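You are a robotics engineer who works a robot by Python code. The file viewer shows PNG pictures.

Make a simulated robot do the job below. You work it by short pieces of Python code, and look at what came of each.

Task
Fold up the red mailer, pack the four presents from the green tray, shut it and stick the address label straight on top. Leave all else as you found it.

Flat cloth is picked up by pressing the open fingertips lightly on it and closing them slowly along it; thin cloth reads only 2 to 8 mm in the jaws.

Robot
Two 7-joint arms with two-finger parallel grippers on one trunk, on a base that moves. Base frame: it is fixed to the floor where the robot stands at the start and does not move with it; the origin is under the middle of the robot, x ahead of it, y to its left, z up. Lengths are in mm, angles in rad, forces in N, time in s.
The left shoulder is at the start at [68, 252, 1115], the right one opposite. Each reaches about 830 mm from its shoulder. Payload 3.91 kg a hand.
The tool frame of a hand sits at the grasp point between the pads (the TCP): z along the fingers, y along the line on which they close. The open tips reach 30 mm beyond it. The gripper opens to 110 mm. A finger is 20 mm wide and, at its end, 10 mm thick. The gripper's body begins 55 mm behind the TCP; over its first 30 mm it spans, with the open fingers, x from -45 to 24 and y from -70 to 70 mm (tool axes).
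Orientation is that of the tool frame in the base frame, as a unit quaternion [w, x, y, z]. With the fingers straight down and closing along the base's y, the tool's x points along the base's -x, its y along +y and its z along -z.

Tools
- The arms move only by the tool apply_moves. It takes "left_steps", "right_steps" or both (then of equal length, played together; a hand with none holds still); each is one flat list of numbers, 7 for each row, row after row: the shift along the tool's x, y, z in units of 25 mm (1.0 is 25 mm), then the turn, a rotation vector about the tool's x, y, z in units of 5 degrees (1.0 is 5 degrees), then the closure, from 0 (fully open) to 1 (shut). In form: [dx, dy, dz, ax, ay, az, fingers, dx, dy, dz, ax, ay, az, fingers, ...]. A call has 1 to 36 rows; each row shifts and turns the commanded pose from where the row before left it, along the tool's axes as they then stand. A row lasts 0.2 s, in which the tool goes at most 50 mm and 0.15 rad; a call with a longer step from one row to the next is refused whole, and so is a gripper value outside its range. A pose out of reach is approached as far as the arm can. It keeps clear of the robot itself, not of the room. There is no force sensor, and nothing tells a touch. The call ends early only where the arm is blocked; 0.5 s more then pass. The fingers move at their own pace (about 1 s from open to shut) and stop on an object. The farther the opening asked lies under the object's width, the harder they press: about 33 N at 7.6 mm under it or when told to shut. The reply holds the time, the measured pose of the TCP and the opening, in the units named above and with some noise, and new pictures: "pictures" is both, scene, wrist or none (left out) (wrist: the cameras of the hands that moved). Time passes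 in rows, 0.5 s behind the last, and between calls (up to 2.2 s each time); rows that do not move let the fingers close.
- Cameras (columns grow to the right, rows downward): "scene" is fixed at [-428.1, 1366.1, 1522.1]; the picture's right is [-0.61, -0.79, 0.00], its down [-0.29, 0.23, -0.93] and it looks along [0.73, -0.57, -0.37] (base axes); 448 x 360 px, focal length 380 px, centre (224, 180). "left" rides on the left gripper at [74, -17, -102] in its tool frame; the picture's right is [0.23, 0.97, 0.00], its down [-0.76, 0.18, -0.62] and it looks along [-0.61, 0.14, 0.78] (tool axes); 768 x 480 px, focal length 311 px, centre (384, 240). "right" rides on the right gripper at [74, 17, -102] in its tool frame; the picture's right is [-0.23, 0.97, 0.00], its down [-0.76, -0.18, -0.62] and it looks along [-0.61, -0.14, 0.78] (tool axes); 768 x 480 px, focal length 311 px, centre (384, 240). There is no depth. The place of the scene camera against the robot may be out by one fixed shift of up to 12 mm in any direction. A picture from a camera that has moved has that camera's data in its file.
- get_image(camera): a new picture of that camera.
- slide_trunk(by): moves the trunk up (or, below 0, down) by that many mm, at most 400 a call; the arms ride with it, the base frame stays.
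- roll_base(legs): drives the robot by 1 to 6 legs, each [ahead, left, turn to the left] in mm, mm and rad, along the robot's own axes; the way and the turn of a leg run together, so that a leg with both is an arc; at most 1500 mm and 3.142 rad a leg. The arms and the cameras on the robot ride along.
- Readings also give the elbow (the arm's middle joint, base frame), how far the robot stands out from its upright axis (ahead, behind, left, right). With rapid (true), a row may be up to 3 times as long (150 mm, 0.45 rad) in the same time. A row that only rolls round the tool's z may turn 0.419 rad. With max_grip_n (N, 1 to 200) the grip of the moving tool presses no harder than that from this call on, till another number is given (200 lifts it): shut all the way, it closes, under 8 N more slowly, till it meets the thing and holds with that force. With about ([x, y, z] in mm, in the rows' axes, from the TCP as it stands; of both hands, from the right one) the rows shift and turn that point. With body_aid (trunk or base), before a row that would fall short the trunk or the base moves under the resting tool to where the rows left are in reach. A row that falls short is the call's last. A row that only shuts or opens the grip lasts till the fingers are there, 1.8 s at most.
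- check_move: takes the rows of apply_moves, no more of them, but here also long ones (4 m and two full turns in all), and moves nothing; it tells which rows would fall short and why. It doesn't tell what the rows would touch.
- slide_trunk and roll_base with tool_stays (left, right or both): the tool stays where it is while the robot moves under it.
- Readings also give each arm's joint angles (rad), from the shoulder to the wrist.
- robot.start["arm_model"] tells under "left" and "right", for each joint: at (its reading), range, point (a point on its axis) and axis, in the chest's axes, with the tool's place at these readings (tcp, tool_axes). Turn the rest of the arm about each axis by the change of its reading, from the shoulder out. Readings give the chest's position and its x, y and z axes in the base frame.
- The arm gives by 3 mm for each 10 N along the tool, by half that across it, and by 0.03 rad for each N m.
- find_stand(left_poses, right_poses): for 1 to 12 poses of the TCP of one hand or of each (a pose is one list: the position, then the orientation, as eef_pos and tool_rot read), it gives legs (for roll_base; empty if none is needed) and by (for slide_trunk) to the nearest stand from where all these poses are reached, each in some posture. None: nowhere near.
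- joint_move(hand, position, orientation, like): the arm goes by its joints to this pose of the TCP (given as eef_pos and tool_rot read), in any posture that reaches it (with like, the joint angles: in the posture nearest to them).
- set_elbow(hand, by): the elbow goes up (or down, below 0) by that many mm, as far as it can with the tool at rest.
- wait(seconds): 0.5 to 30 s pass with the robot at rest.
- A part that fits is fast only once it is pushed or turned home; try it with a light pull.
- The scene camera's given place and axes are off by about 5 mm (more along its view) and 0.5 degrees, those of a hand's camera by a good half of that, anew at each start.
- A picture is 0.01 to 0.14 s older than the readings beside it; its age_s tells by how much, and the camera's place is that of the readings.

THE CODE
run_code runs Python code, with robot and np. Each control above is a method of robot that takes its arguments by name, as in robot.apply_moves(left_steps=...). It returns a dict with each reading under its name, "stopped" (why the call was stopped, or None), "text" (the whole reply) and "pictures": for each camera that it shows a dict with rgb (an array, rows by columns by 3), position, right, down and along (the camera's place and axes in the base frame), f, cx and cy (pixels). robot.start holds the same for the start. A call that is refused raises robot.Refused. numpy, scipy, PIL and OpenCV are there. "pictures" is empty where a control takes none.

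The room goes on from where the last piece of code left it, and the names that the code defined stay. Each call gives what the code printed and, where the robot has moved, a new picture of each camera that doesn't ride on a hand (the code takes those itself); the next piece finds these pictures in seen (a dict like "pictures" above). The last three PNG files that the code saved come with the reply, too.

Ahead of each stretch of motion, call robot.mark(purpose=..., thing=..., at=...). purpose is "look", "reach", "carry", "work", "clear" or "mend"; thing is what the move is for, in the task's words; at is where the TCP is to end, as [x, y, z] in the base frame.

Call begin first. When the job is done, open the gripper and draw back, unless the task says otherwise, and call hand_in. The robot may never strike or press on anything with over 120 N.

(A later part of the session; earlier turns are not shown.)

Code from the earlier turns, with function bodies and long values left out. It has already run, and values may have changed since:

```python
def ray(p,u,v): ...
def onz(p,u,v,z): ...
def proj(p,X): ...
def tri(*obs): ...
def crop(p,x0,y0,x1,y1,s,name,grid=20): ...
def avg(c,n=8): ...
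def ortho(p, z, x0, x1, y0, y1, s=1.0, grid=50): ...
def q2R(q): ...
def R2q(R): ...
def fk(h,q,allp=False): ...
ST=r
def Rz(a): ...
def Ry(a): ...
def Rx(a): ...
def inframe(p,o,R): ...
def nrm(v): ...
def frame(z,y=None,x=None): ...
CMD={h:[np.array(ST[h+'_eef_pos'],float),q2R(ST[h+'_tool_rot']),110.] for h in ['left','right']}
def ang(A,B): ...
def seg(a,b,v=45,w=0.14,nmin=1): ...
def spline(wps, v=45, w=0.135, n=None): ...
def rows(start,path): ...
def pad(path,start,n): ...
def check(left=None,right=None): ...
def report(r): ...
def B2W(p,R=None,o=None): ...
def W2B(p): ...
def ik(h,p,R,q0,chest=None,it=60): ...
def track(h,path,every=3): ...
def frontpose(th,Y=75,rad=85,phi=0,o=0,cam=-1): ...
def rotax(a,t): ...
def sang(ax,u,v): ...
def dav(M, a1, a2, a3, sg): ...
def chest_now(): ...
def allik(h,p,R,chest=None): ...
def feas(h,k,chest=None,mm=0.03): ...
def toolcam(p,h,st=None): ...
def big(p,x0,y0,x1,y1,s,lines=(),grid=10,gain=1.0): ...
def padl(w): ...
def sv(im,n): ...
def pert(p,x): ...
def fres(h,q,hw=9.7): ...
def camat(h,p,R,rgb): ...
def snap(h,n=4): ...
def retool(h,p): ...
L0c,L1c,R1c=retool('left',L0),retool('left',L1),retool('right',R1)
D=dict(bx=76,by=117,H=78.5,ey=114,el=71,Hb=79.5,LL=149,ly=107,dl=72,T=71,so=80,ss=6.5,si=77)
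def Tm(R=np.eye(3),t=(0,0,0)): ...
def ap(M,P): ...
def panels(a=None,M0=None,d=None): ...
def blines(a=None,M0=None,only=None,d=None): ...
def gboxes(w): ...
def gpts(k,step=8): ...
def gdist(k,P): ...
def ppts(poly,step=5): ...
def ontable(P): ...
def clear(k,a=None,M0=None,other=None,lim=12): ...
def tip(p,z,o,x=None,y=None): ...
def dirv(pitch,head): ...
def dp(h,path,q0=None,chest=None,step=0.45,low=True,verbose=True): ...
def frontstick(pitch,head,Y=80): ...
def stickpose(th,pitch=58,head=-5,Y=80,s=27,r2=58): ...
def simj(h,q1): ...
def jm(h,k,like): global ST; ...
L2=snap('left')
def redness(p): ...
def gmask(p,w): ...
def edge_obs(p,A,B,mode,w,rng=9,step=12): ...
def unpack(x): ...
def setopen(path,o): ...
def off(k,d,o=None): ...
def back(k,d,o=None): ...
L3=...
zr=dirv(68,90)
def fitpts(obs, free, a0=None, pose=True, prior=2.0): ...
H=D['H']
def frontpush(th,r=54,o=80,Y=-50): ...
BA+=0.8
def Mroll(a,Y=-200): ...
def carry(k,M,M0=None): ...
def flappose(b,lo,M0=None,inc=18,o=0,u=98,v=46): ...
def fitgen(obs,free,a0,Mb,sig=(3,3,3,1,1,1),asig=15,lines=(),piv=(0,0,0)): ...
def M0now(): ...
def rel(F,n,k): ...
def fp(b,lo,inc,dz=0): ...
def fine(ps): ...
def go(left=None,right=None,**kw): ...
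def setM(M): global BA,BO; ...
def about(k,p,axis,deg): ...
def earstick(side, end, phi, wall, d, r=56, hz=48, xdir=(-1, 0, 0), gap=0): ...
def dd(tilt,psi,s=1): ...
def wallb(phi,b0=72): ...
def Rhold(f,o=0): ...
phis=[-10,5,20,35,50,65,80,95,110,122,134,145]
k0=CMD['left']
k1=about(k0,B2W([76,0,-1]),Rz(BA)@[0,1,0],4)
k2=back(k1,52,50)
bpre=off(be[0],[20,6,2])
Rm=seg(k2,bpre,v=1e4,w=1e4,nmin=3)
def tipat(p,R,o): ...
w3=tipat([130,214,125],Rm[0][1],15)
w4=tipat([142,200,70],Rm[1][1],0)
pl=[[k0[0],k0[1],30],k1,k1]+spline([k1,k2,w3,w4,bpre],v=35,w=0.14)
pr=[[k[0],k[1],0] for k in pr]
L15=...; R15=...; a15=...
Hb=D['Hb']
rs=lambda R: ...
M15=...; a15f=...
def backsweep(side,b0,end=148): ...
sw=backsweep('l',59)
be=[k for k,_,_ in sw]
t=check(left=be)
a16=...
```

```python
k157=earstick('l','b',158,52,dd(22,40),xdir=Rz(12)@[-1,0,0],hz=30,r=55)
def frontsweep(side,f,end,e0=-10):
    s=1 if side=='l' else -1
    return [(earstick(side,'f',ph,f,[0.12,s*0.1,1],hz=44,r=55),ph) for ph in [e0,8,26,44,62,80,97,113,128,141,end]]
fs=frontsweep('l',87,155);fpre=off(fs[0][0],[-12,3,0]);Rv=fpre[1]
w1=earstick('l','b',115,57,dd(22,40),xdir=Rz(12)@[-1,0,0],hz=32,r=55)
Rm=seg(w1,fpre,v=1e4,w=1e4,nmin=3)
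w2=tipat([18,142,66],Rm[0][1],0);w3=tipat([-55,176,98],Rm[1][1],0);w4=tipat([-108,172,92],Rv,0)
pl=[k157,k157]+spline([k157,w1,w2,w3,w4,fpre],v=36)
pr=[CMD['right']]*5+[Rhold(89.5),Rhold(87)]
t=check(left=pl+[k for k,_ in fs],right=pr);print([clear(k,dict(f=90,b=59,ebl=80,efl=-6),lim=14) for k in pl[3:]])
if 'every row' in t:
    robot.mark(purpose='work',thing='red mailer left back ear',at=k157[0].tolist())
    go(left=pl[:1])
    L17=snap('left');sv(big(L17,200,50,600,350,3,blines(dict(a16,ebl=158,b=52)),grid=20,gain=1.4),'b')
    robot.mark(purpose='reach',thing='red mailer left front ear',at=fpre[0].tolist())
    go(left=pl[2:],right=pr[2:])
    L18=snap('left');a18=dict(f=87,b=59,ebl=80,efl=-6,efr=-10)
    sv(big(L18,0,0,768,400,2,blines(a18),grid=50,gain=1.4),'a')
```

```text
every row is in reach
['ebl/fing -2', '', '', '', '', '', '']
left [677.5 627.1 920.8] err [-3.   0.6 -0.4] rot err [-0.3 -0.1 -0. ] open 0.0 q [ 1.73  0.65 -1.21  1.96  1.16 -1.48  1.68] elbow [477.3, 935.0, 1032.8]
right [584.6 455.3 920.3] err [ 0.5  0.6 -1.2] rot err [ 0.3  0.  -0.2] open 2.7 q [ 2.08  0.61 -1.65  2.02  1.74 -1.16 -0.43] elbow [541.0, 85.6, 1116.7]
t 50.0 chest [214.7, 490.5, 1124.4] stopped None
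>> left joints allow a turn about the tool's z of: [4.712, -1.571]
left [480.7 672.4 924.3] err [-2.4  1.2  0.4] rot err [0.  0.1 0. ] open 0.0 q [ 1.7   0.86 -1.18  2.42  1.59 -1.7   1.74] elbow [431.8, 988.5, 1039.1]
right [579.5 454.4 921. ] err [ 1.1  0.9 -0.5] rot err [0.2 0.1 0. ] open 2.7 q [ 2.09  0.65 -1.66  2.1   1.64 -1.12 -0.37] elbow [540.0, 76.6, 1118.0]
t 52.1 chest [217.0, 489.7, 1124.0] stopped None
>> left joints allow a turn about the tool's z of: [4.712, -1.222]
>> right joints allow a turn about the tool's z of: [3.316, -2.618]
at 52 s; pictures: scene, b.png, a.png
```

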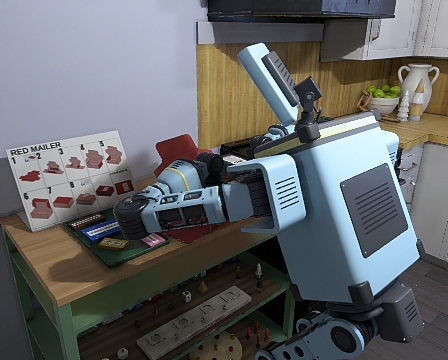

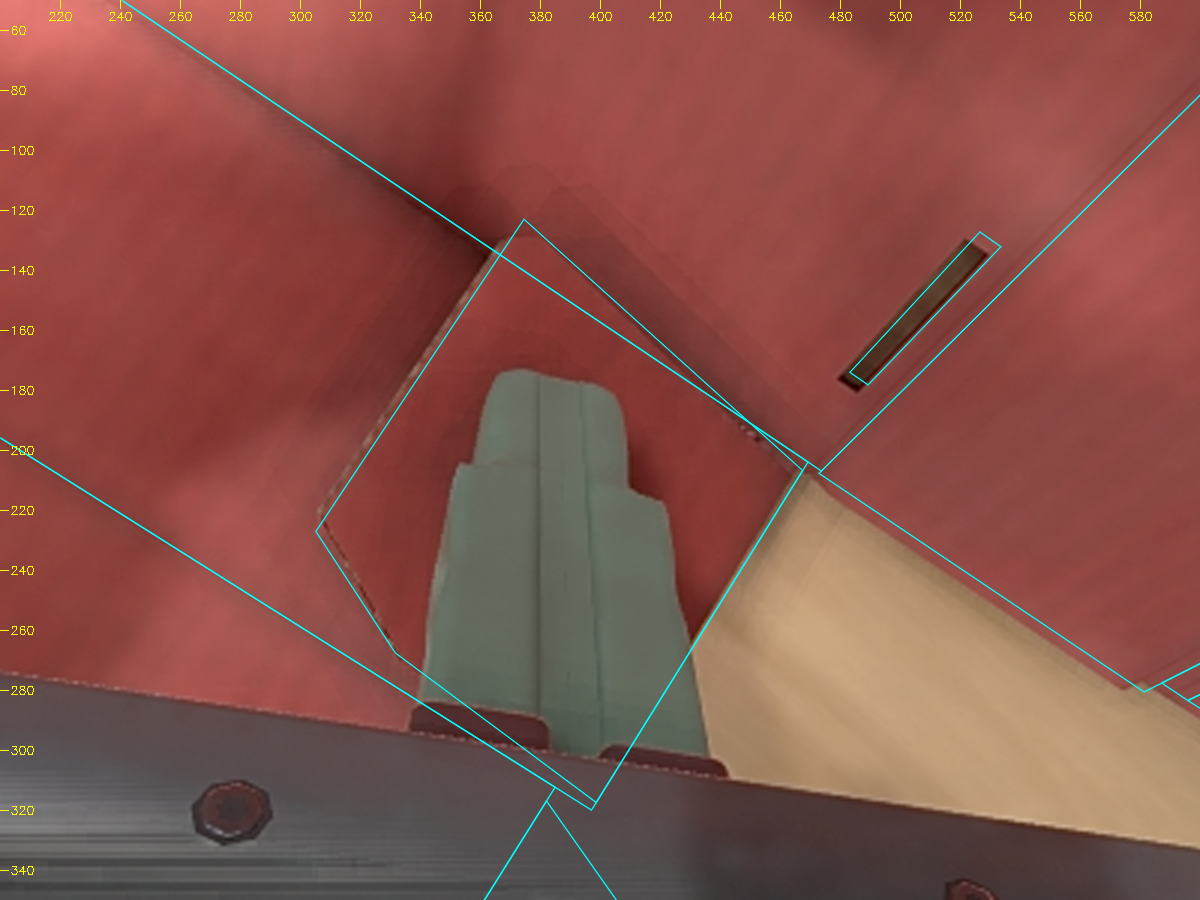

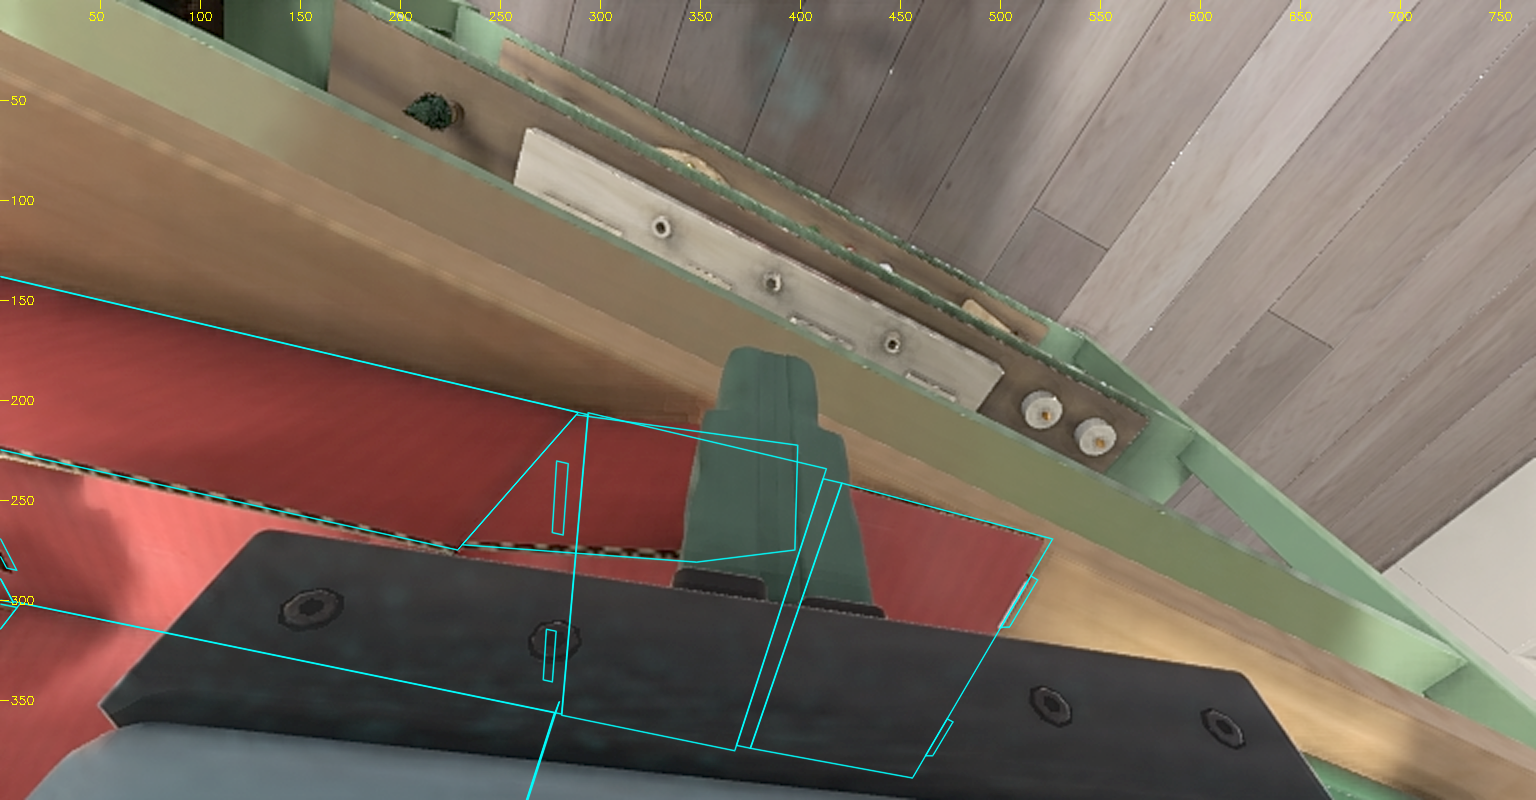

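```python
fe=[k for k,_ in fs]
print([clear(k,dict(f=87,b=59,ebl=82,efl=ph),other=CMD['right'],lim=14) for k,ph in fs])
robot.mark(purpose='work',thing='red mailer left front ear',at=fe[-1][0].tolist())
r=go(left=fe[:3])
e=np.linalg.norm(np.array(r['left_eef_pos'])-CMD['left'][0]);er=np.degrees(ang(q2R(r['right_tool_rot']),CMD['right'][1]))
if e<4 and er<1.2:
    go(left=fe[3:])
L19=snap('left');sv(big(L19,0,0,768,400,2,blines(dict(a18,efl=155)),grid=50,gain=1.4),'a')
```

```text
['efl/fing 2, other 147', 'efl/fing 1, other 153', 'efl/fing 1, other 153', 'efl/fing 2, other 147', 'efl/fing 1, other 135', 'efl/fing 2, other 118', 'efl/fing 2, other 101', 'efl/fing 1, other 88', 'efl/fing 2, other 74', 'efl/fing 2, other 63', 'efl/fing 2, other 52']
left [529.4 689.  925.9] err [1.7 2.3 0.1] rot err [0.  0.1 0. ] open 0.0 q [ 1.74  0.87 -1.19  2.26  1.6  -1.7   1.57] elbow [434.8, 990.2, 1044.2]
right [580.  454.2 921. ] err [ 1.6  0.7 -0.5] rot err [ 0.1  0.  -0.3] open 2.7 q [ 2.1   0.65 -1.65  2.1   1.64 -1.12 -0.36] elbow [540.6, 79.8, 1119.5]
t 53.3 chest [216.4, 489.6, 1122.5] stopped None
>> left joints allow a turn about the tool's z of: [4.538, -1.396]
left [582.4 595.8 926.2] err [ 0.9 -1.2 -1. ] rot err [ 0.1 -0.2  0.1] open 0.0 q [ 1.8   0.54 -1.26  2.    1.54 -1.71  1.64] elbow [503.4, 908.4, 1040.6]
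right [579.4 454.  921. ] err [ 1.   0.5 -0.5] rot err [ 0.2  0.1 -0. ] open 2.7 q [ 2.1   0.65 -1.65  2.1   1.64 -1.12 -0.36] elbow [540.6, 79.8, 1119.5]
t 55.3 chest [216.4, 489.4, 1122.7] stopped None
>> left joints allow a turn about the tool's z of: [4.538, -1.396]
at 55 s; pictures: scene, a.png
```

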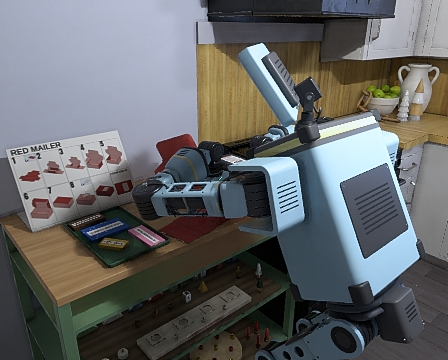

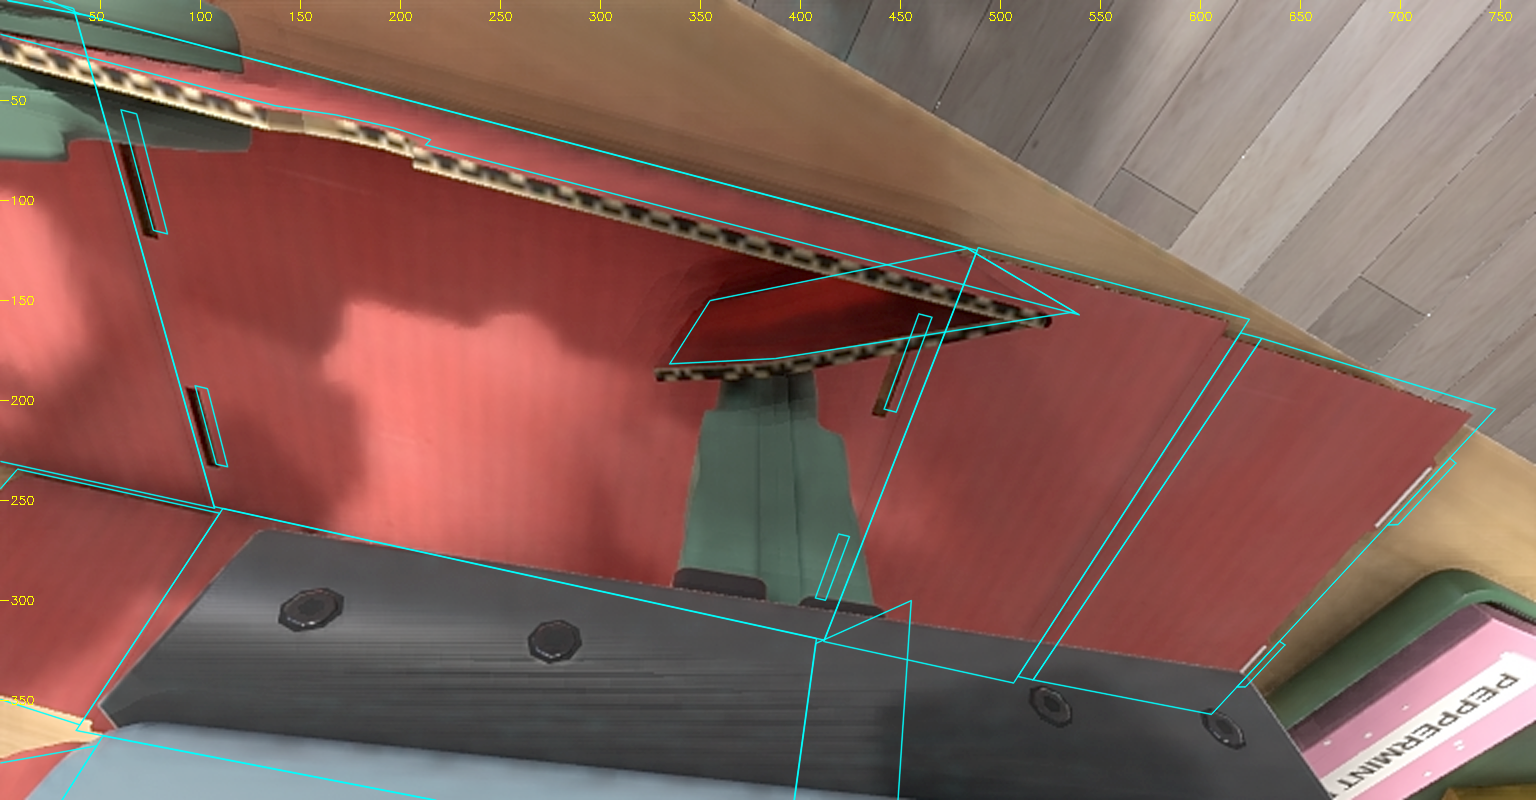

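```python
a19f,M19=fitgen([(L19,'base',(-25,111),(439,207)),(L19,'sl1',(-77,80),(612,160)),(L19,'sl3',(-70.5,76.2),(735,207)),(L19,'base',(-25,-111),(75,118)),(L19,'base',(25,-111),(96,194)),(L19,'base',(56,-111),(106,232)),(L19,'f',(-H,115),(524,161)),(L19,'efl',(-60,72),(328,186))],['f','efl'],dict(a18,efl=153),M0now(),sig=(5,5,1,1,1,2),asig=5)
setM(M19)
w1=earstick('l','f',118,87,[0.12,0.1,1],hz=52,r=55);w2=tipat([-12,132,92],w1[1],10)
Lab=tip([32,122,108],[0.0,0,-1],50,x=[-1,0,0])
pl=spline([CMD['left'],w1,w2,Lab],v=32);t=check(left=pl)
print([clear(k,dict(f=87,b=59,ebl=84,efl=82),lim=14) for k in pl])
if 'every row' in t:
    robot.mark(purpose='reach',thing='red mailer left back ear',at=Lab[0].tolist())
    go(left=pl)
    L20=snap('left');a20=dict(f=87,b=59,ebl=84,efl=82,efr=-10)
    sv(big(L20,0,0,768,400,2,blines(a20),grid=50,gain=1.4),'a');sv(big(L20,250,0,550,300,4,grid=20,gain=1.4),'b')
```

```text
pose [ 2.1 -4.  -0.9 -0.2 -0.2 -0.2] {'f': 87.2, 'efl': 153.8} res [-1.3 -0.5  1.9  1.8 -0.1 -0.7  0.2 -0.8 -0.4  0.2  0.   1.2  0.1  0.
 -0.   0. ]
every row is in reach
['efl/fing 10', 'efl/fing -4', '', '', '']
left [643.7 660.8 990. ] err [3.3 2.1 0.3] rot err [0.2 0.4 0. ] open 50.3 q [ 2.04  0.61 -1.35  1.83  1.61 -1.78  1.44] elbow [500.3, 925.1, 1116.8]
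right [579.6 454.3 920.9] err [ 1.2  0.8 -0.6] rot err [0.2 0.1 0. ] open 2.7 q [ 2.09  0.65 -1.66  2.1   1.64 -1.12 -0.37] elbow [540.3, 80.2, 1121.1]
t 56.8 chest [215.1, 488.9, 1125.8] stopped None
>> left joints allow a turn about the tool's z of: [4.363, -1.571]
at 57 s; pictures: scene, a.png, b.png
```

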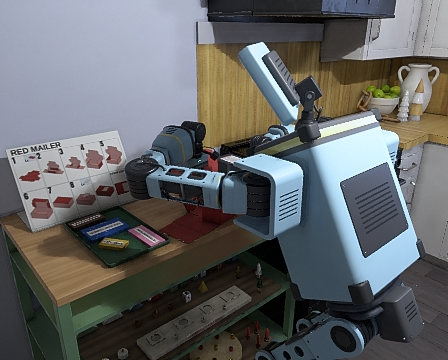

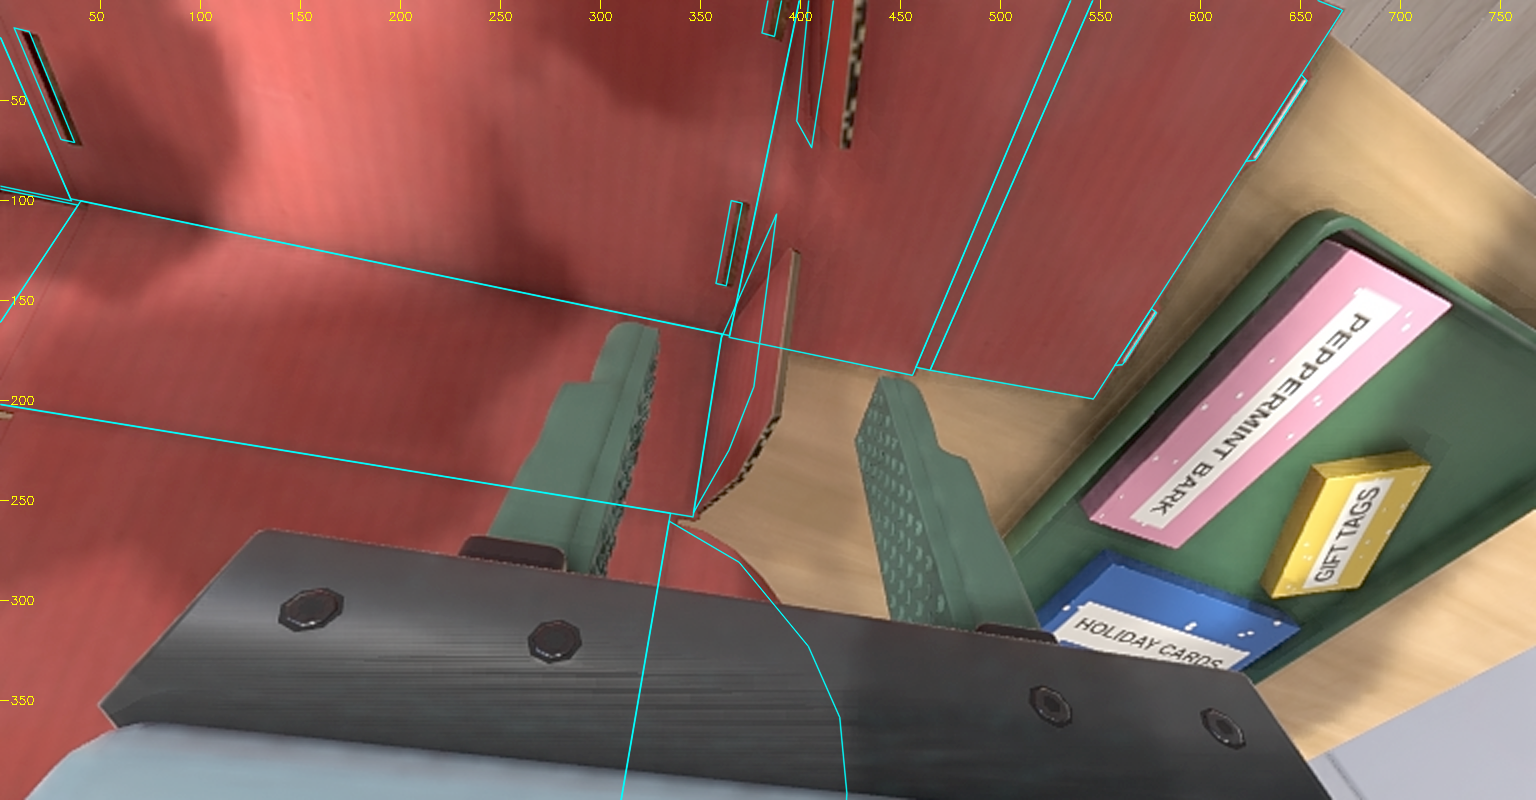

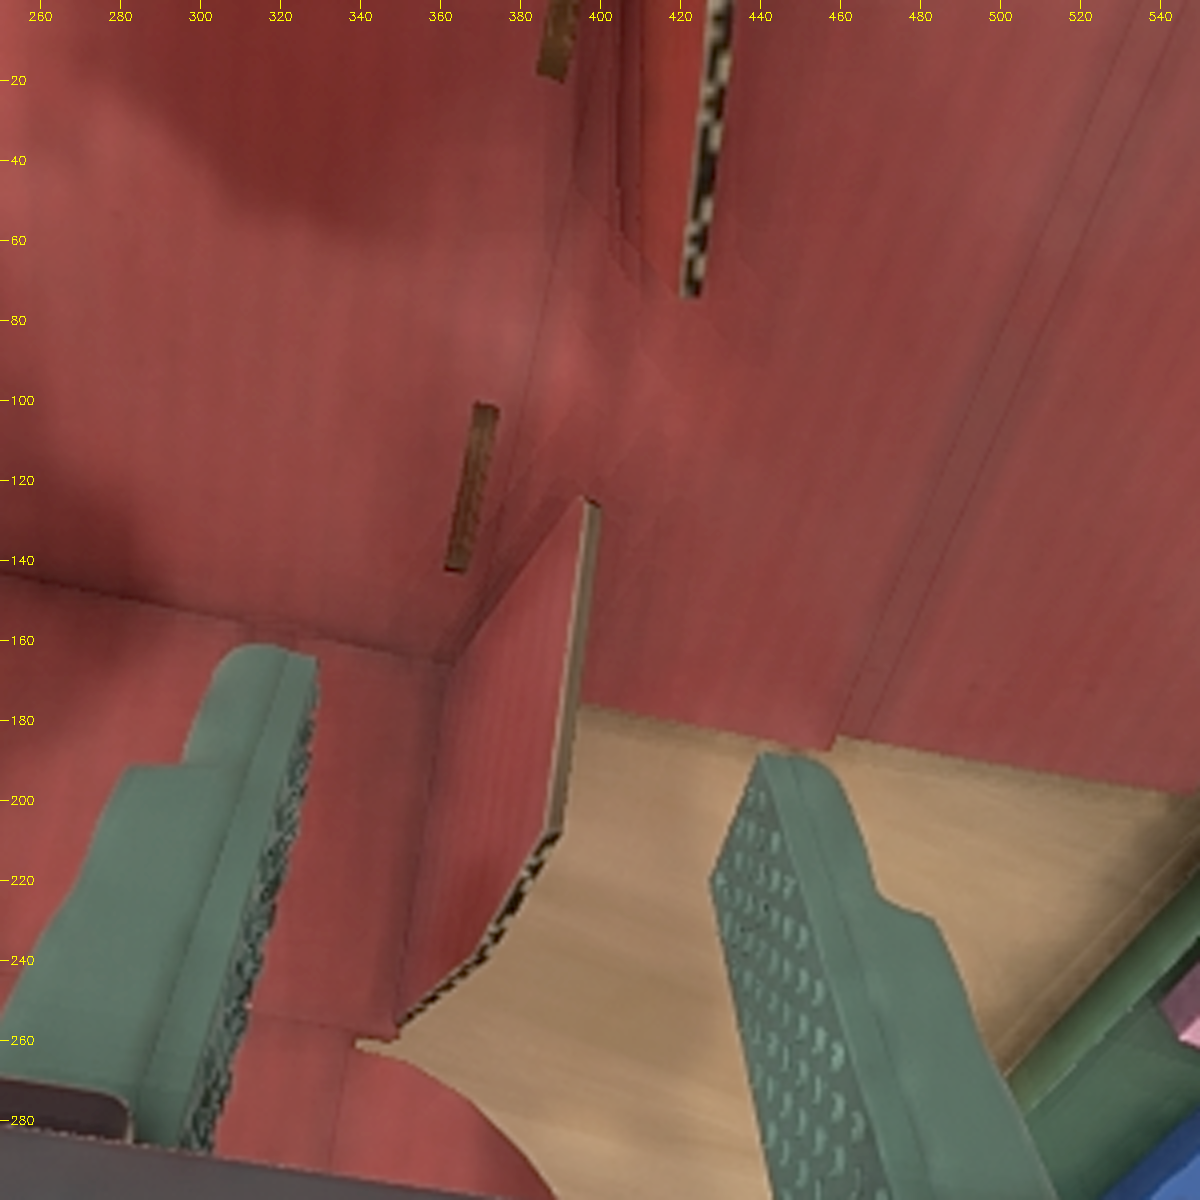

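```python
a20f,M20=fitgen([(L20,'base',(25,111),(371,101)),(L20,'base',(56,111),(364,142)),(L20,'base',(-25,111),(388,19)),(L20,'sl1',(77,80),(458,187)),(L20,'base',(56,-111),(36,71)),(L20,'b',(Hb,115),(349,258)),(L20,'lid',(0,107),(339,259)),
   (L20,'ebl',(60,72),(386,207)),(L20,'ebl',(9,72),(396,125)),(L20,'efl',(-60,72),(421,74))],['b','ebl','efl'],a20,M0now(),sig=(3,3,1,1,1,2),asig=10)
def earpinch(side,b,o,lean=22,r=45,hz=7,phi=90):
    s=1 if side=='l' else -1
    _,F=panels({'b':b,'eb'+side:phi});M=F['eb'+side];t=np.radians(lean)
    d=np.array([np.cos(t),s*np.sin(t),0]);R=M[:3,:3]@frame(-d,x=[0,s,0])
    return [ap(M,[hz,s*r,-1.2])-30*R[:,2],R,o]
for lean,r,hz in ((22,45,8),(25,45,8),(28,42,8),(28,45,9),(30,42,9)):
    k=earpinch('l',90,2.5,lean,r,hz)
    print(lean,r,hz,W2B(k[0]+30*k[1][:,2]).round(),clear(k,dict(f=90,b=90,ebl=90,efl=a20f['efl']),other=CMD['right'],lim=14))
```

```text
pose [-0.3  2.2 -0.1 -0.5 -0.  -0.1] {'b': 54.0, 'ebl': 81.0, 'efl': 77.9} res [ 0.4  0.  -0.6  0.2 -0.3 -1.1  0.2 -0.   0.1 -0.1  0.4  2.  -0.2 -0.6
  0.  -1.4 -0.2  2.5 -0.   0.2]
22 45 8 [ 31. 116.   8.] base/fing 4, f/CAM 12, efl/fing 4, efl/BODY 7, ebl/fing 0, sl1/fing 4, table/f+ 6, table/f- 6, other 88
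25 45 8 [ 31. 116.   8.] base/fing 4, f/CAM 8, efl/fing 1, efl/BODY 3, ebl/fing 0, sl1/fing 4, table/f+ 5, table/f- 5, other 88
28 42 8 [ 34. 116.   8.] base/fing 3, f/CAM 3, efl/fing 0, efl/BODY 0, ebl/fing 0, sl1/fing 3, table/f+ 5, table/f- 5, other 88
28 45 9 [ 31. 116.   9.] base/fing 4, f/CAM 6, efl/fing -2, efl/BODY 2, ebl/fing 0, sl1/fing 4, table/f+ 6, table/f- 6, other 88
30 42 9 [ 34. 116.   9.] base/fing 4, f/CAM 2, efl/fing -2, efl/BODY -0, ebl/fing 0, sl1/fing 4, table/f+ 6, table/f- 6, other 88
at 57 s; pictures: none, as the robot has not moved
```

```python
setM(M20)
EP=dict(lean=22.5,r=44,hz=4)
g=earpinch('l',54.5,46,**EP)
pl=spline([CMD['left'],back(g,50),g],v=26,w=0.1)+[[g[0],g[1],0]]*3
rot=[earpinch('l',b,0,**EP) for b in (60,67,74,81,86,89.5)]
t=check(left=pl+rot)
print([clear(k,dict(f=87,b=54,ebl=81,efl=78),lim=9) for k in pl[:-3]])
print([clear(k,dict(f=87,b=b,ebl=90,efl=78),lim=9,other=CMD['right']) for k,b in zip(rot[-3:],(81,86,89.5))])
if 'every row' in t:
    robot.mark(purpose='reach',thing='red mailer left back ear',at=g[0].tolist())
    r=go(left=pl)
    if r['left_opening']>1:
        robot.mark(purpose='work',thing='red mailer back wall',at=rot[-1][0].tolist())
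        go(left=rot,right=[Rhold(88.5),Rhold(90)])
    L21=snap('left');R21=snap('right');a21=dict(f=90,b=89.5,ebl=90,efl=78,efr=-10)
    sv(big(L21,0,0,768,400,2,blines(a21),grid=50,gain=1.4),'a');sv(big(R21,0,0,768,400,2,blines(a21),grid=50,gain=1.4),'b')
```

```text
every row is in reach
['', '', '', '', '']
['base/fing 9, ebl/fing -1, sl1/fing 9, other 90', 'base/fing 4, ebl/fing -1, sl1/fing 4, table/f+ 5, table/f- 5, other 91', 'base/fing 1, f/CAM 7, efl/fing 5, efl/BODY 4, ebl/fing -1, sl1/fing 1, table/f+ 2, table/f- 2, other 92']
left [659.2 659.4 910.2] err [ 1.2 -0.3  0.4] rot err [-0.2 -0.1 -0.1] open 2.5 q [ 1.88  0.56 -1.38  1.62  1.64 -1.74  1.28] elbow [504.8, 908.5, 1068.1]
right [579.4 454.5 921. ] err [ 1.   1.  -0.5] rot err [0.1 0.1 0.1] open 2.7 q [ 2.09  0.64 -1.66  2.1   1.64 -1.12 -0.37] elbow [540.3, 80.2, 1121.1]
t 59.3 chest [215.0, 488.8, 1125.8] stopped None
>> left joints allow a turn about the tool's z of: [4.189, -1.745]
left [628.  652.  884.6] err [-2.6 -0.2  0.7] rot err [-0.  -0.4 -0.5] open 2.5 q [ 1.88  0.65 -1.54  2.14  1.01 -1.62  1.68] elbow [485.3, 932.7, 1063.2]
right [584.1 452.9 920.7] err [ 0.3 -0.5 -0.8] rot err [ 0.3 -0.   0.9] open 2.7 q [ 2.08  0.63 -1.65  2.04  1.7  -1.15 -0.42] elbow [541.2, 83.1, 1120.1]
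t 60.9 chest [214.9, 488.8, 1125.6] stopped None
>> left joints allow a turn about the tool's z of: [5.061, -1.571]
>> right joints allow a turn about the tool's z of: [4.014, -2.618]
at 61 s; pictures: scene, a.png, b.png
```

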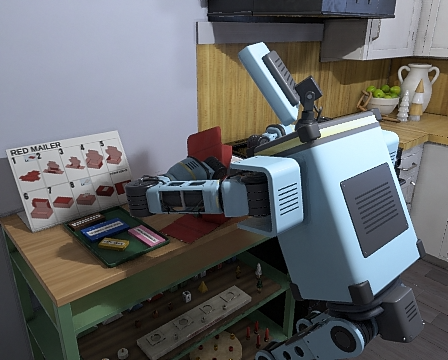

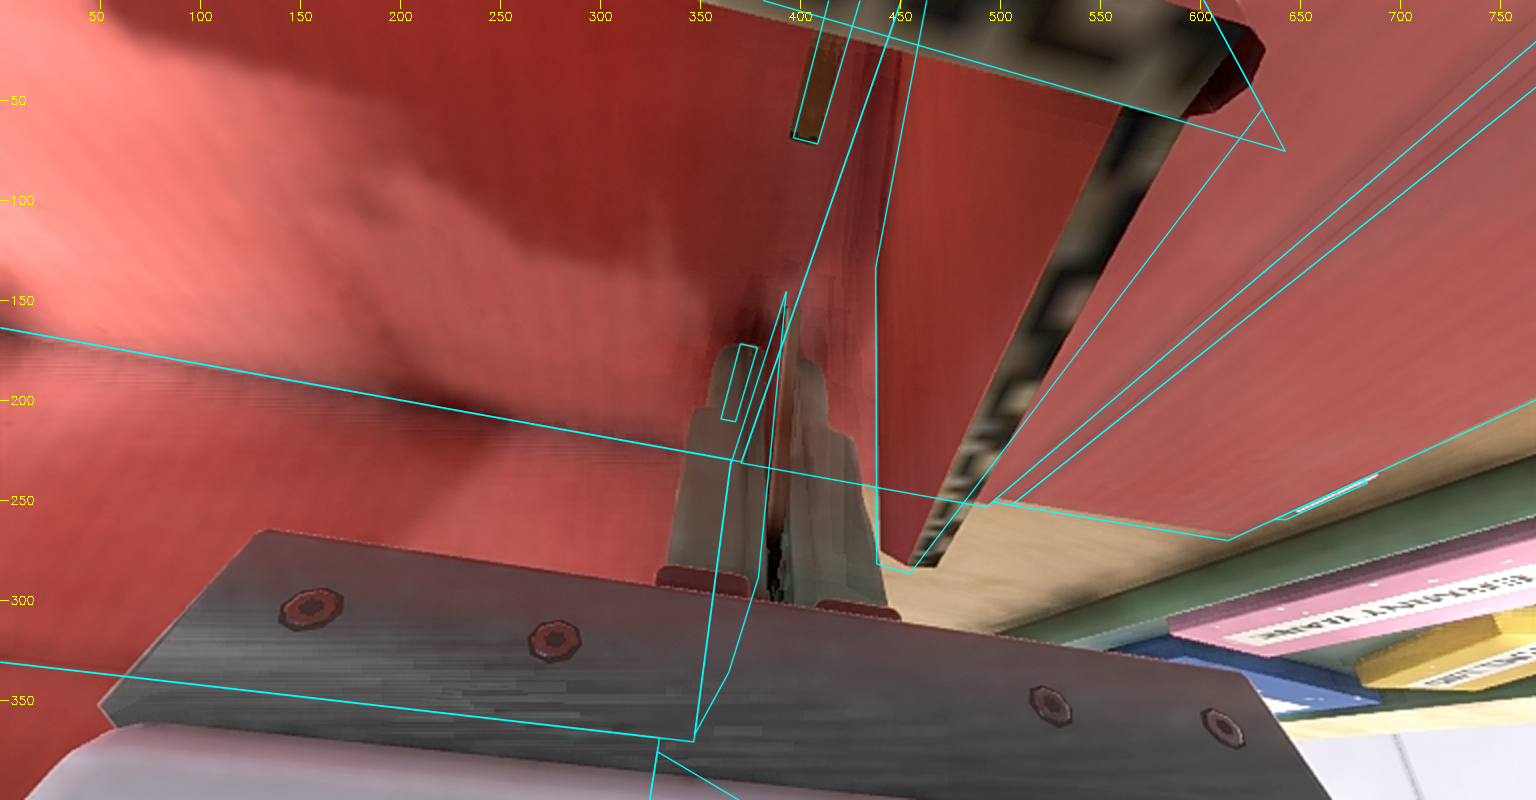

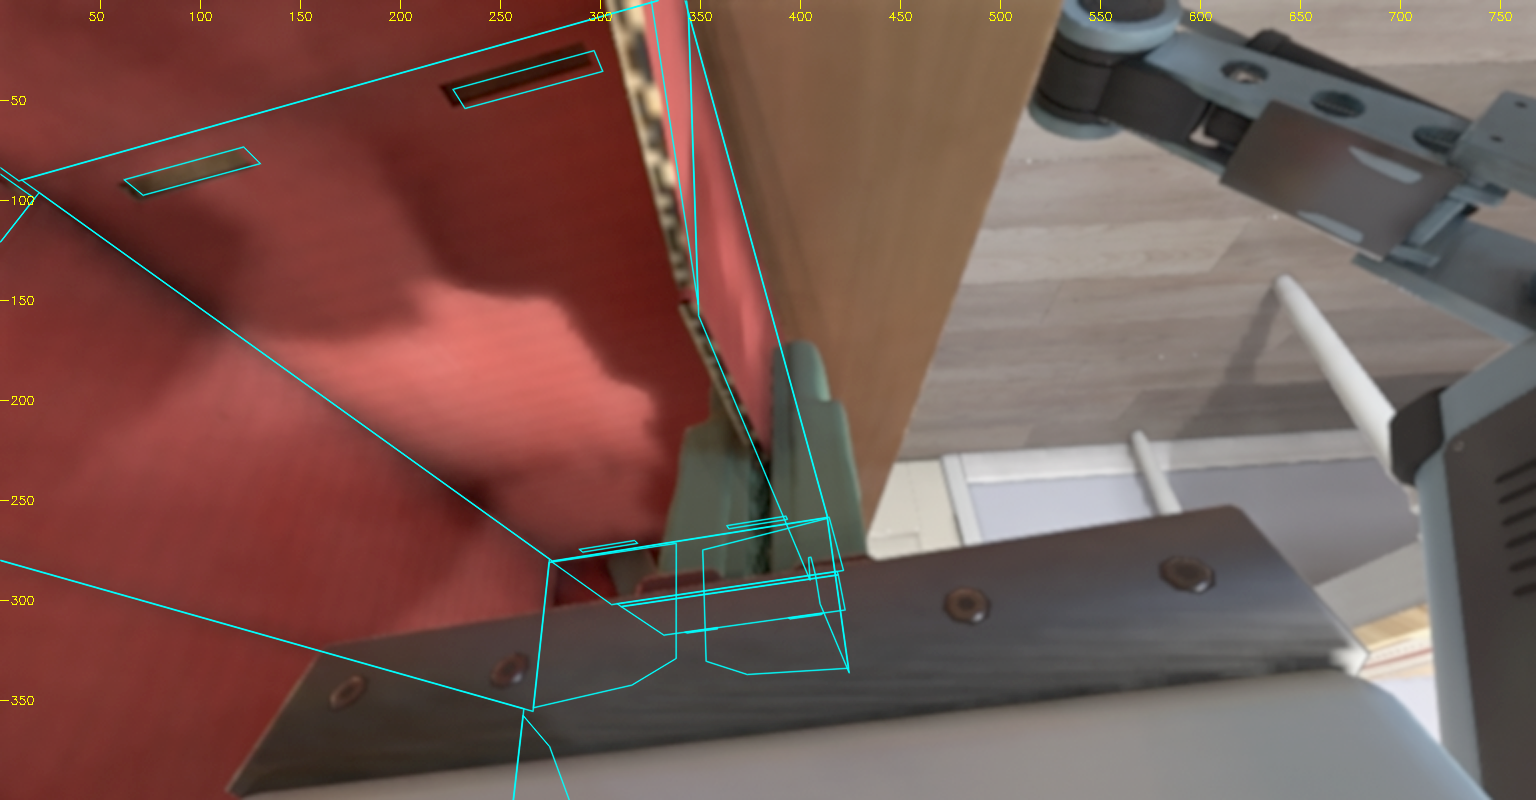

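```python
sv(big(L2,0,40,160,220,6,grid=10),'a');sv(big(R1c,425,220,545,295,9,grid=10),'b')
sv(big(L3,0,30,140,230,5,grid=10,gain=1.3),'c')
```

```text
at 61 s; pictures: a.png, b.png, c.png
```

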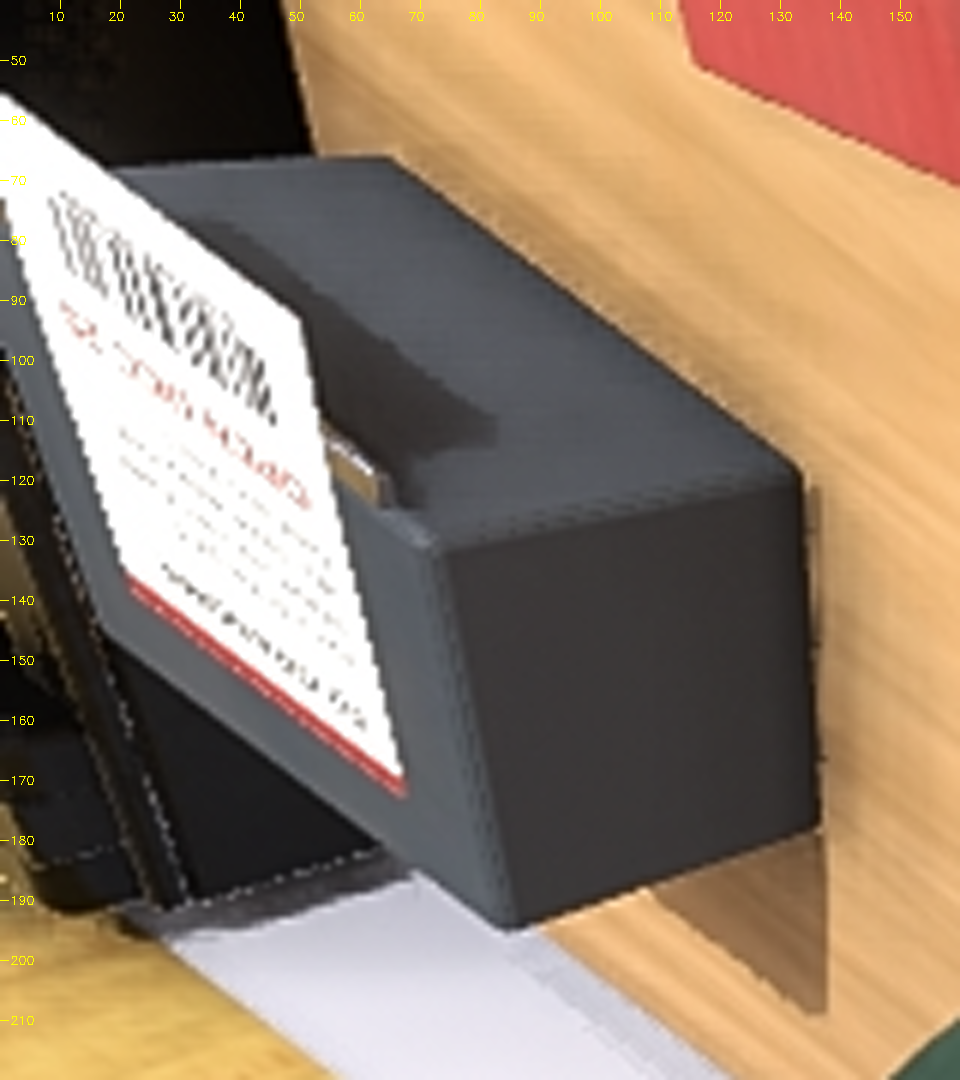

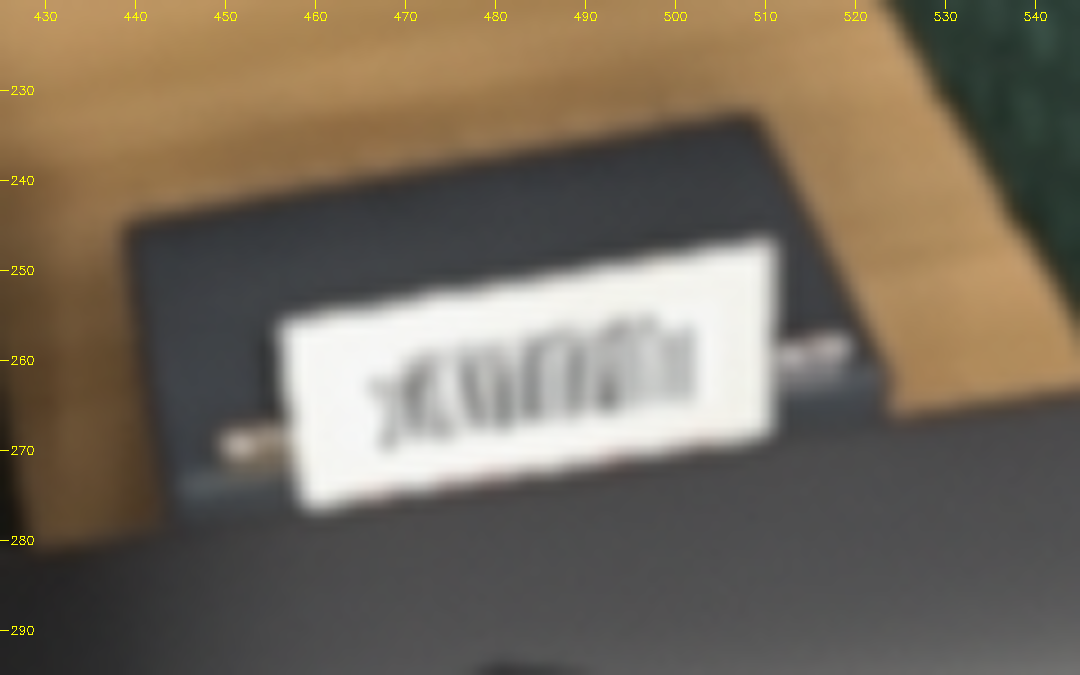

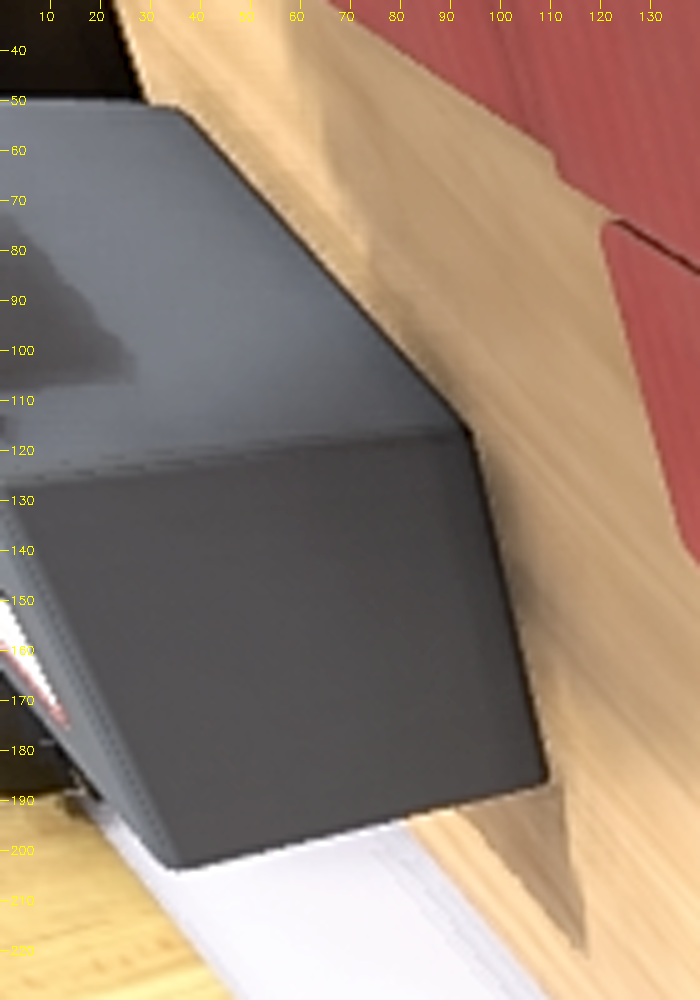

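```python
L2c=camat('left',L2['tcp'],L2['R'],L2['rgb']);R1d=camat('right',R1c['tcp'],R1c['R'],R1c['rgb'])
print('holder FL bottom',tri((L2c,133.5,119),(R1d,509,232.5),(L3,94,116)),'FR bottom',tri((L2c,65,66),(R1d,439,245),(L3,36,51)))
fl=tri((L2c,50,93),(R1d,511,246.5));print('label FL',fl,'FR',tri((L2c,0,55),(R1d,456,255.5)))
zl=fl[0][2];print('label BL',onz(L2c,67.5,172.5,zl),tri((L2c,67.5,172.5),(L3,13.5,175)),'BR',onz(L2c,21.5,138,zl),'holder top FL',tri((L2c,73,131),(R1d,523,263)),'top BL',tri((L2c,85,195),(L3,35,204)))
DISP=np.array([[x,y,z] for x in np.arange(845,1010,8.) for y in np.arange(200,325,8.) for z in (935.,) if x>878 or 220<y<305]+[[878.,y,z] for y in np.arange(200,325,8.) for z in np.arange(850,935,8.)]+[[x,320,z] for x in np.arange(878,1000,8.) for z in np.arange(850,935,8.)])
def dcl(k): r=gdist(k,DISP);n=min(r,key=r.get);return 'disp %s %.0f'%(n,r[n])
A=dict(f=88,b=90,ebl=90,efl=78)
fs=frontsweep('r',88,156,e0=-12)
for k,ph in fs: print(ph,W2B(k[0]+30*k[1][:,2]).round(),clear(k,dict(A,efr=ph),other=CMD['left'],lim=16))
dp('right',[k for k,_ in fs],q0=np.array(ST['right_joint angles']))
sw=[]
for ph in [-4,10,25,40,55,70,85,100,115,130,144,157]:
    tilt=np.interp(ph,[40,110],[50,20]);psi=np.interp(ph,[5,80,150],[0,35,55])
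    k=earstick('r','b',ph,90,dd(tilt,psi,-1),xdir=Rz(-psi*0.3)@[-1,0,0],hz=36,r=np.interp(ph,[30,70],[56,48]));sw.append((k,ph))
    print(ph,W2B(k[0]+30*k[1][:,2]).round(),clear(k,dict(A,efr=79,ebr=ph),other=CMD['left'],lim=16),dcl(k))
dp('right',[k for k,_ in sw],q0=np.array(ST['right_joint angles']));
```

```text
holder FL bottom (array([881.2, 319. , 849.7]), [1.3, 0.6, 0.9]) FR bottom (array([887.3, 202. , 849.8]), [1.1, 0.5, 1.0])
label FL (array([845.8, 297.4, 923.7]), [0.8, 0.8]) FR (array([854.3, 220.6, 919.9]), [1.5, 1.5])
label BL [963.61137191 300.39622653 923.7       ] (array([966.3, 298.1, 922.4]), [0.0, 0.0]) BR [969.41164709 222.23752539 923.7       ] holder top FL (array([882.6, 318. , 920.9]), [0.5, 0.5]) top BL (array([991.3, 321.1, 919.9]), [0.7, 0.7])
-12 [-106. -165.   43.] efr/fing 2, other 153
8 [ -86. -172.   44.] efr/fing 1, other 158
26 [ -69. -172.   44.] efr/fing 2, other 157
44 [ -51. -166.   45.] efr/fing 2, other 151
62 [ -36. -154.   45.] efr/fing 1, other 139
80 [ -26. -137.   46.] efr/fing 2, other 122
97 [ -22. -120.   46.] efr/fing 2, other 105
113 [ -22. -107.   46.] efr/fing 1, other 91
128 [-25. -93.  46.] efr/fing 2, other 78
141 [-31. -82.  46.] efr/fing 2, other 66
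156 [-42. -71.  45.] efr/fing 2, other 56
right jumps 0 min margin 0.44 at 0 psi 104..104 q0 [ 2.34  0.75 -1.9   2.07  1.83 -1.32  1.03] qN [ 2.26  0.41 -1.82  1.77  1.87 -1.34  1.08] elb [ 514.   48. 1177.] [ 564.  150. 1170.]
-4 [  93. -170.   36.] ebr/fing 2, dr/BODY 14, other 221 disp rear -10
10 [  79. -172.   36.] ebr/fing 2, other 221 disp rear 5
25 [  65. -171.   36.] ebr/fing 2, other 218 disp rear 32
40 [  52. -165.   36.] ebr/fing 2, dr/BODY 14, other 210 disp rear 60
55 [  43. -156.   36.] ebr/fing 3, dr/BODY 8, other 199 disp body 81
70 [  36. -145.   36.] ebr/fing 2, dr/BODY 15, other 174 disp body 95
85 [  30. -133.   36.] ebr/fing 2, other 148 disp body 108
100 [  27. -118.   36.] efr/fing 15, ebr/fing 2, other 122 disp body 118
115 [  28. -106.   36.] lid/BODY 11, efr/fing 13, ebr/fing 2, other 102 disp body 127
130 [ 31. -95.  36.] lid/BODY 9, ebr/fing 2, other 89 disp body 134
144 [ 36. -85.  36.] lid/BODY 3, ebr/fing 2, other 77 disp body 140
157 [ 44. -77.  36.] lid/BODY -3, ebr/fing 2, dr/BODY 14, other 67 disp body 141
right jumps 0 min margin 0.59 at 0 psi 80..84 q0 [ 1.85  0.58 -1.43  1.08  2.27 -1.31  0.13] qN [ 1.88  0.49 -1.4   1.8   1.27 -1.37  1.4 ] elb [ 544.   98. 1056.] [ 556.  124. 1064.]
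at 61 s; pictures: none, as the robot has not moved
```

```python
DISP=np.array([[x,y,z] for x in np.arange(845,1000,6.) for y in np.arange(200,325,6.) for z in (924.,) if x>880 or 218<y<302]+[[880.,y,z] for y in np.arange(200,325,8.) for z in np.arange(850,924,8.)]+[[x,320,z] for x in np.arange(880,1000,8.) for z in np.arange(850,924,8.)])
sw=[]
for ph in [0,12,26,40,55,70,85,100,115,130,144,157]:
    tilt=np.interp(ph,[45,110,157],[52,24,26]);psi=np.interp(ph,[0,30,80,150],[20,22,42,78])
    k=earstick('r','b',ph,90,dd(tilt,psi,-1),xdir=Rz(-np.interp(ph,[0,80,157],[20,20,15]))@[-1,0,0],hz=40,r=np.interp(ph,[30,70],[54,48]));sw.append((k,ph))
    print(ph,W2B(k[0]+30*k[1][:,2]).round(),clear(k,dict(A,efr=79,ebr=ph),other=CMD['left'],lim=16),dcl(k))
bpre=off(sw[0][0],[5,-3,0]);print(dcl(bpre),clear(bpre,dict(A,ebr=-3)))
bpre2=back(bpre,30);print(dcl(bpre2),clear(bpre2,dict(A,ebr=-3)))
dp('right',[k for k,_ in sw],q0=np.array(ST['right_joint angles']));
```

```text
0 [  96. -169.   40.] ebr/fing 2, dr/BODY 11, other 218 disp body 30
12 [  80. -171.   40.] ebr/fing 2, other 217 disp body 45
26 [  63. -169.   40.] ebr/fing 1, other 212 disp body 63
40 [  52. -164.   40.] ebr/fing 1, other 206 disp body 80
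55 [  43. -155.   40.] ebr/fing 1, dr/BODY 12, other 197 disp body 98
70 [  36. -145.   40.] ebr/fing 1, other 176 disp body 113
85 [  30. -133.   40.] ebr/fing 3, other 150 disp body 126
100 [  27. -119.   40.] efr/fing 11, ebr/fing 2, other 122 disp body 137
115 [  28. -105.   40.] efr/fing 11, ebr/fing 1, other 98 disp body 146
130 [ 31. -94.  40.] ebr/fing 2, other 82 disp body 155
144 [ 37. -84.  40.] ebr/fing 2, other 67 disp body 163
157 [ 45. -76.  40.] lid/BODY 12, ebr/fing 1, other 57 disp body 165
disp body 24 ebr/fing 5, dr/BODY 12
disp body 26 ebr/fing 5
right jumps 0 min margin 0.54 at 7 psi 80..88 q0 [ 1.86  0.76 -1.5   1.42  2.21 -0.9   0.48] qN [ 1.87  0.48 -1.42  1.91  1.04 -1.43  1.51] elb [ 514.   46. 1063.] [ 557.  128. 1059.]
at 61 s; pictures: none, as the robot has not moved
```

```python
Lhold=off(earpinch('l',89.5,0,**EP),[0,0,-7])
fpre=off(fs[0][0],[-10,-3,0])
k0=CMD['right'];k1=[k0[0],k0[1],30];k2=back(k0,50,30)
Rm=seg(k2,fpre,v=1e4,w=1e4,nmin=4)
w3=tipat([-100,-118,100],Rm[1][1],10);w4=tipat([-118,-155,78],Rm[2][1],0)
pr=[k0,k0,k1,k1]+spline([k1,k2,w3,w4,fpre],v=36,w=0.145)
pl=seg(CMD['left'],Lhold,v=4)
t=check(left=pl,right=pr+[k for k,_ in fs]);print(len(pr),[clear(k,dict(A,efr=-10),lim=10) for k in pr[4:]])
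if 'every row' in t:
    robot.mark(purpose='reach',thing='red mailer right front ear',at=fpre[0].tolist())
    go(left=pl,right=pr)
    L22=snap('left');R22=snap('right');a22=dict(A,efr=-10)
    sv(big(L22,0,0,768,400,2,blines(a22),grid=50,gain=1.4),'a');sv(big(R22,0,0,768,400,2,blines(a22),grid=50,gain=1.4),'b')
```

```text
every row is in reach
17 ['', '', '', '', '', '', '', '', '', '', '', '', '']
left [628.5 651.8 885.4] err [-2.1 -0.4  8.5] rot err [ 0.2 -1.  -0.2] open 2.5 q [ 1.89  0.64 -1.57  2.14  1.   -1.61  1.7 ] elbow [489.2, 932.7, 1068.9]
right [579.4 338.9 924.9] err [ 2.  -0.9  0.5] rot err [-0.3 -0.1  0. ] open 0.0 q [ 2.28  0.78 -1.83  2.1   1.8  -1.38  1.05] elbow [512.7, 38.5, 1164.6]
t 65.7 chest [214.2, 488.5, 1126.7] stopped None
>> left joints allow a turn about the tool's z of: [5.061, -1.571]
>> right joints allow a turn about the tool's z of: [2.269, -4.014]
at 66 s; pictures: scene, a.png, b.png
```

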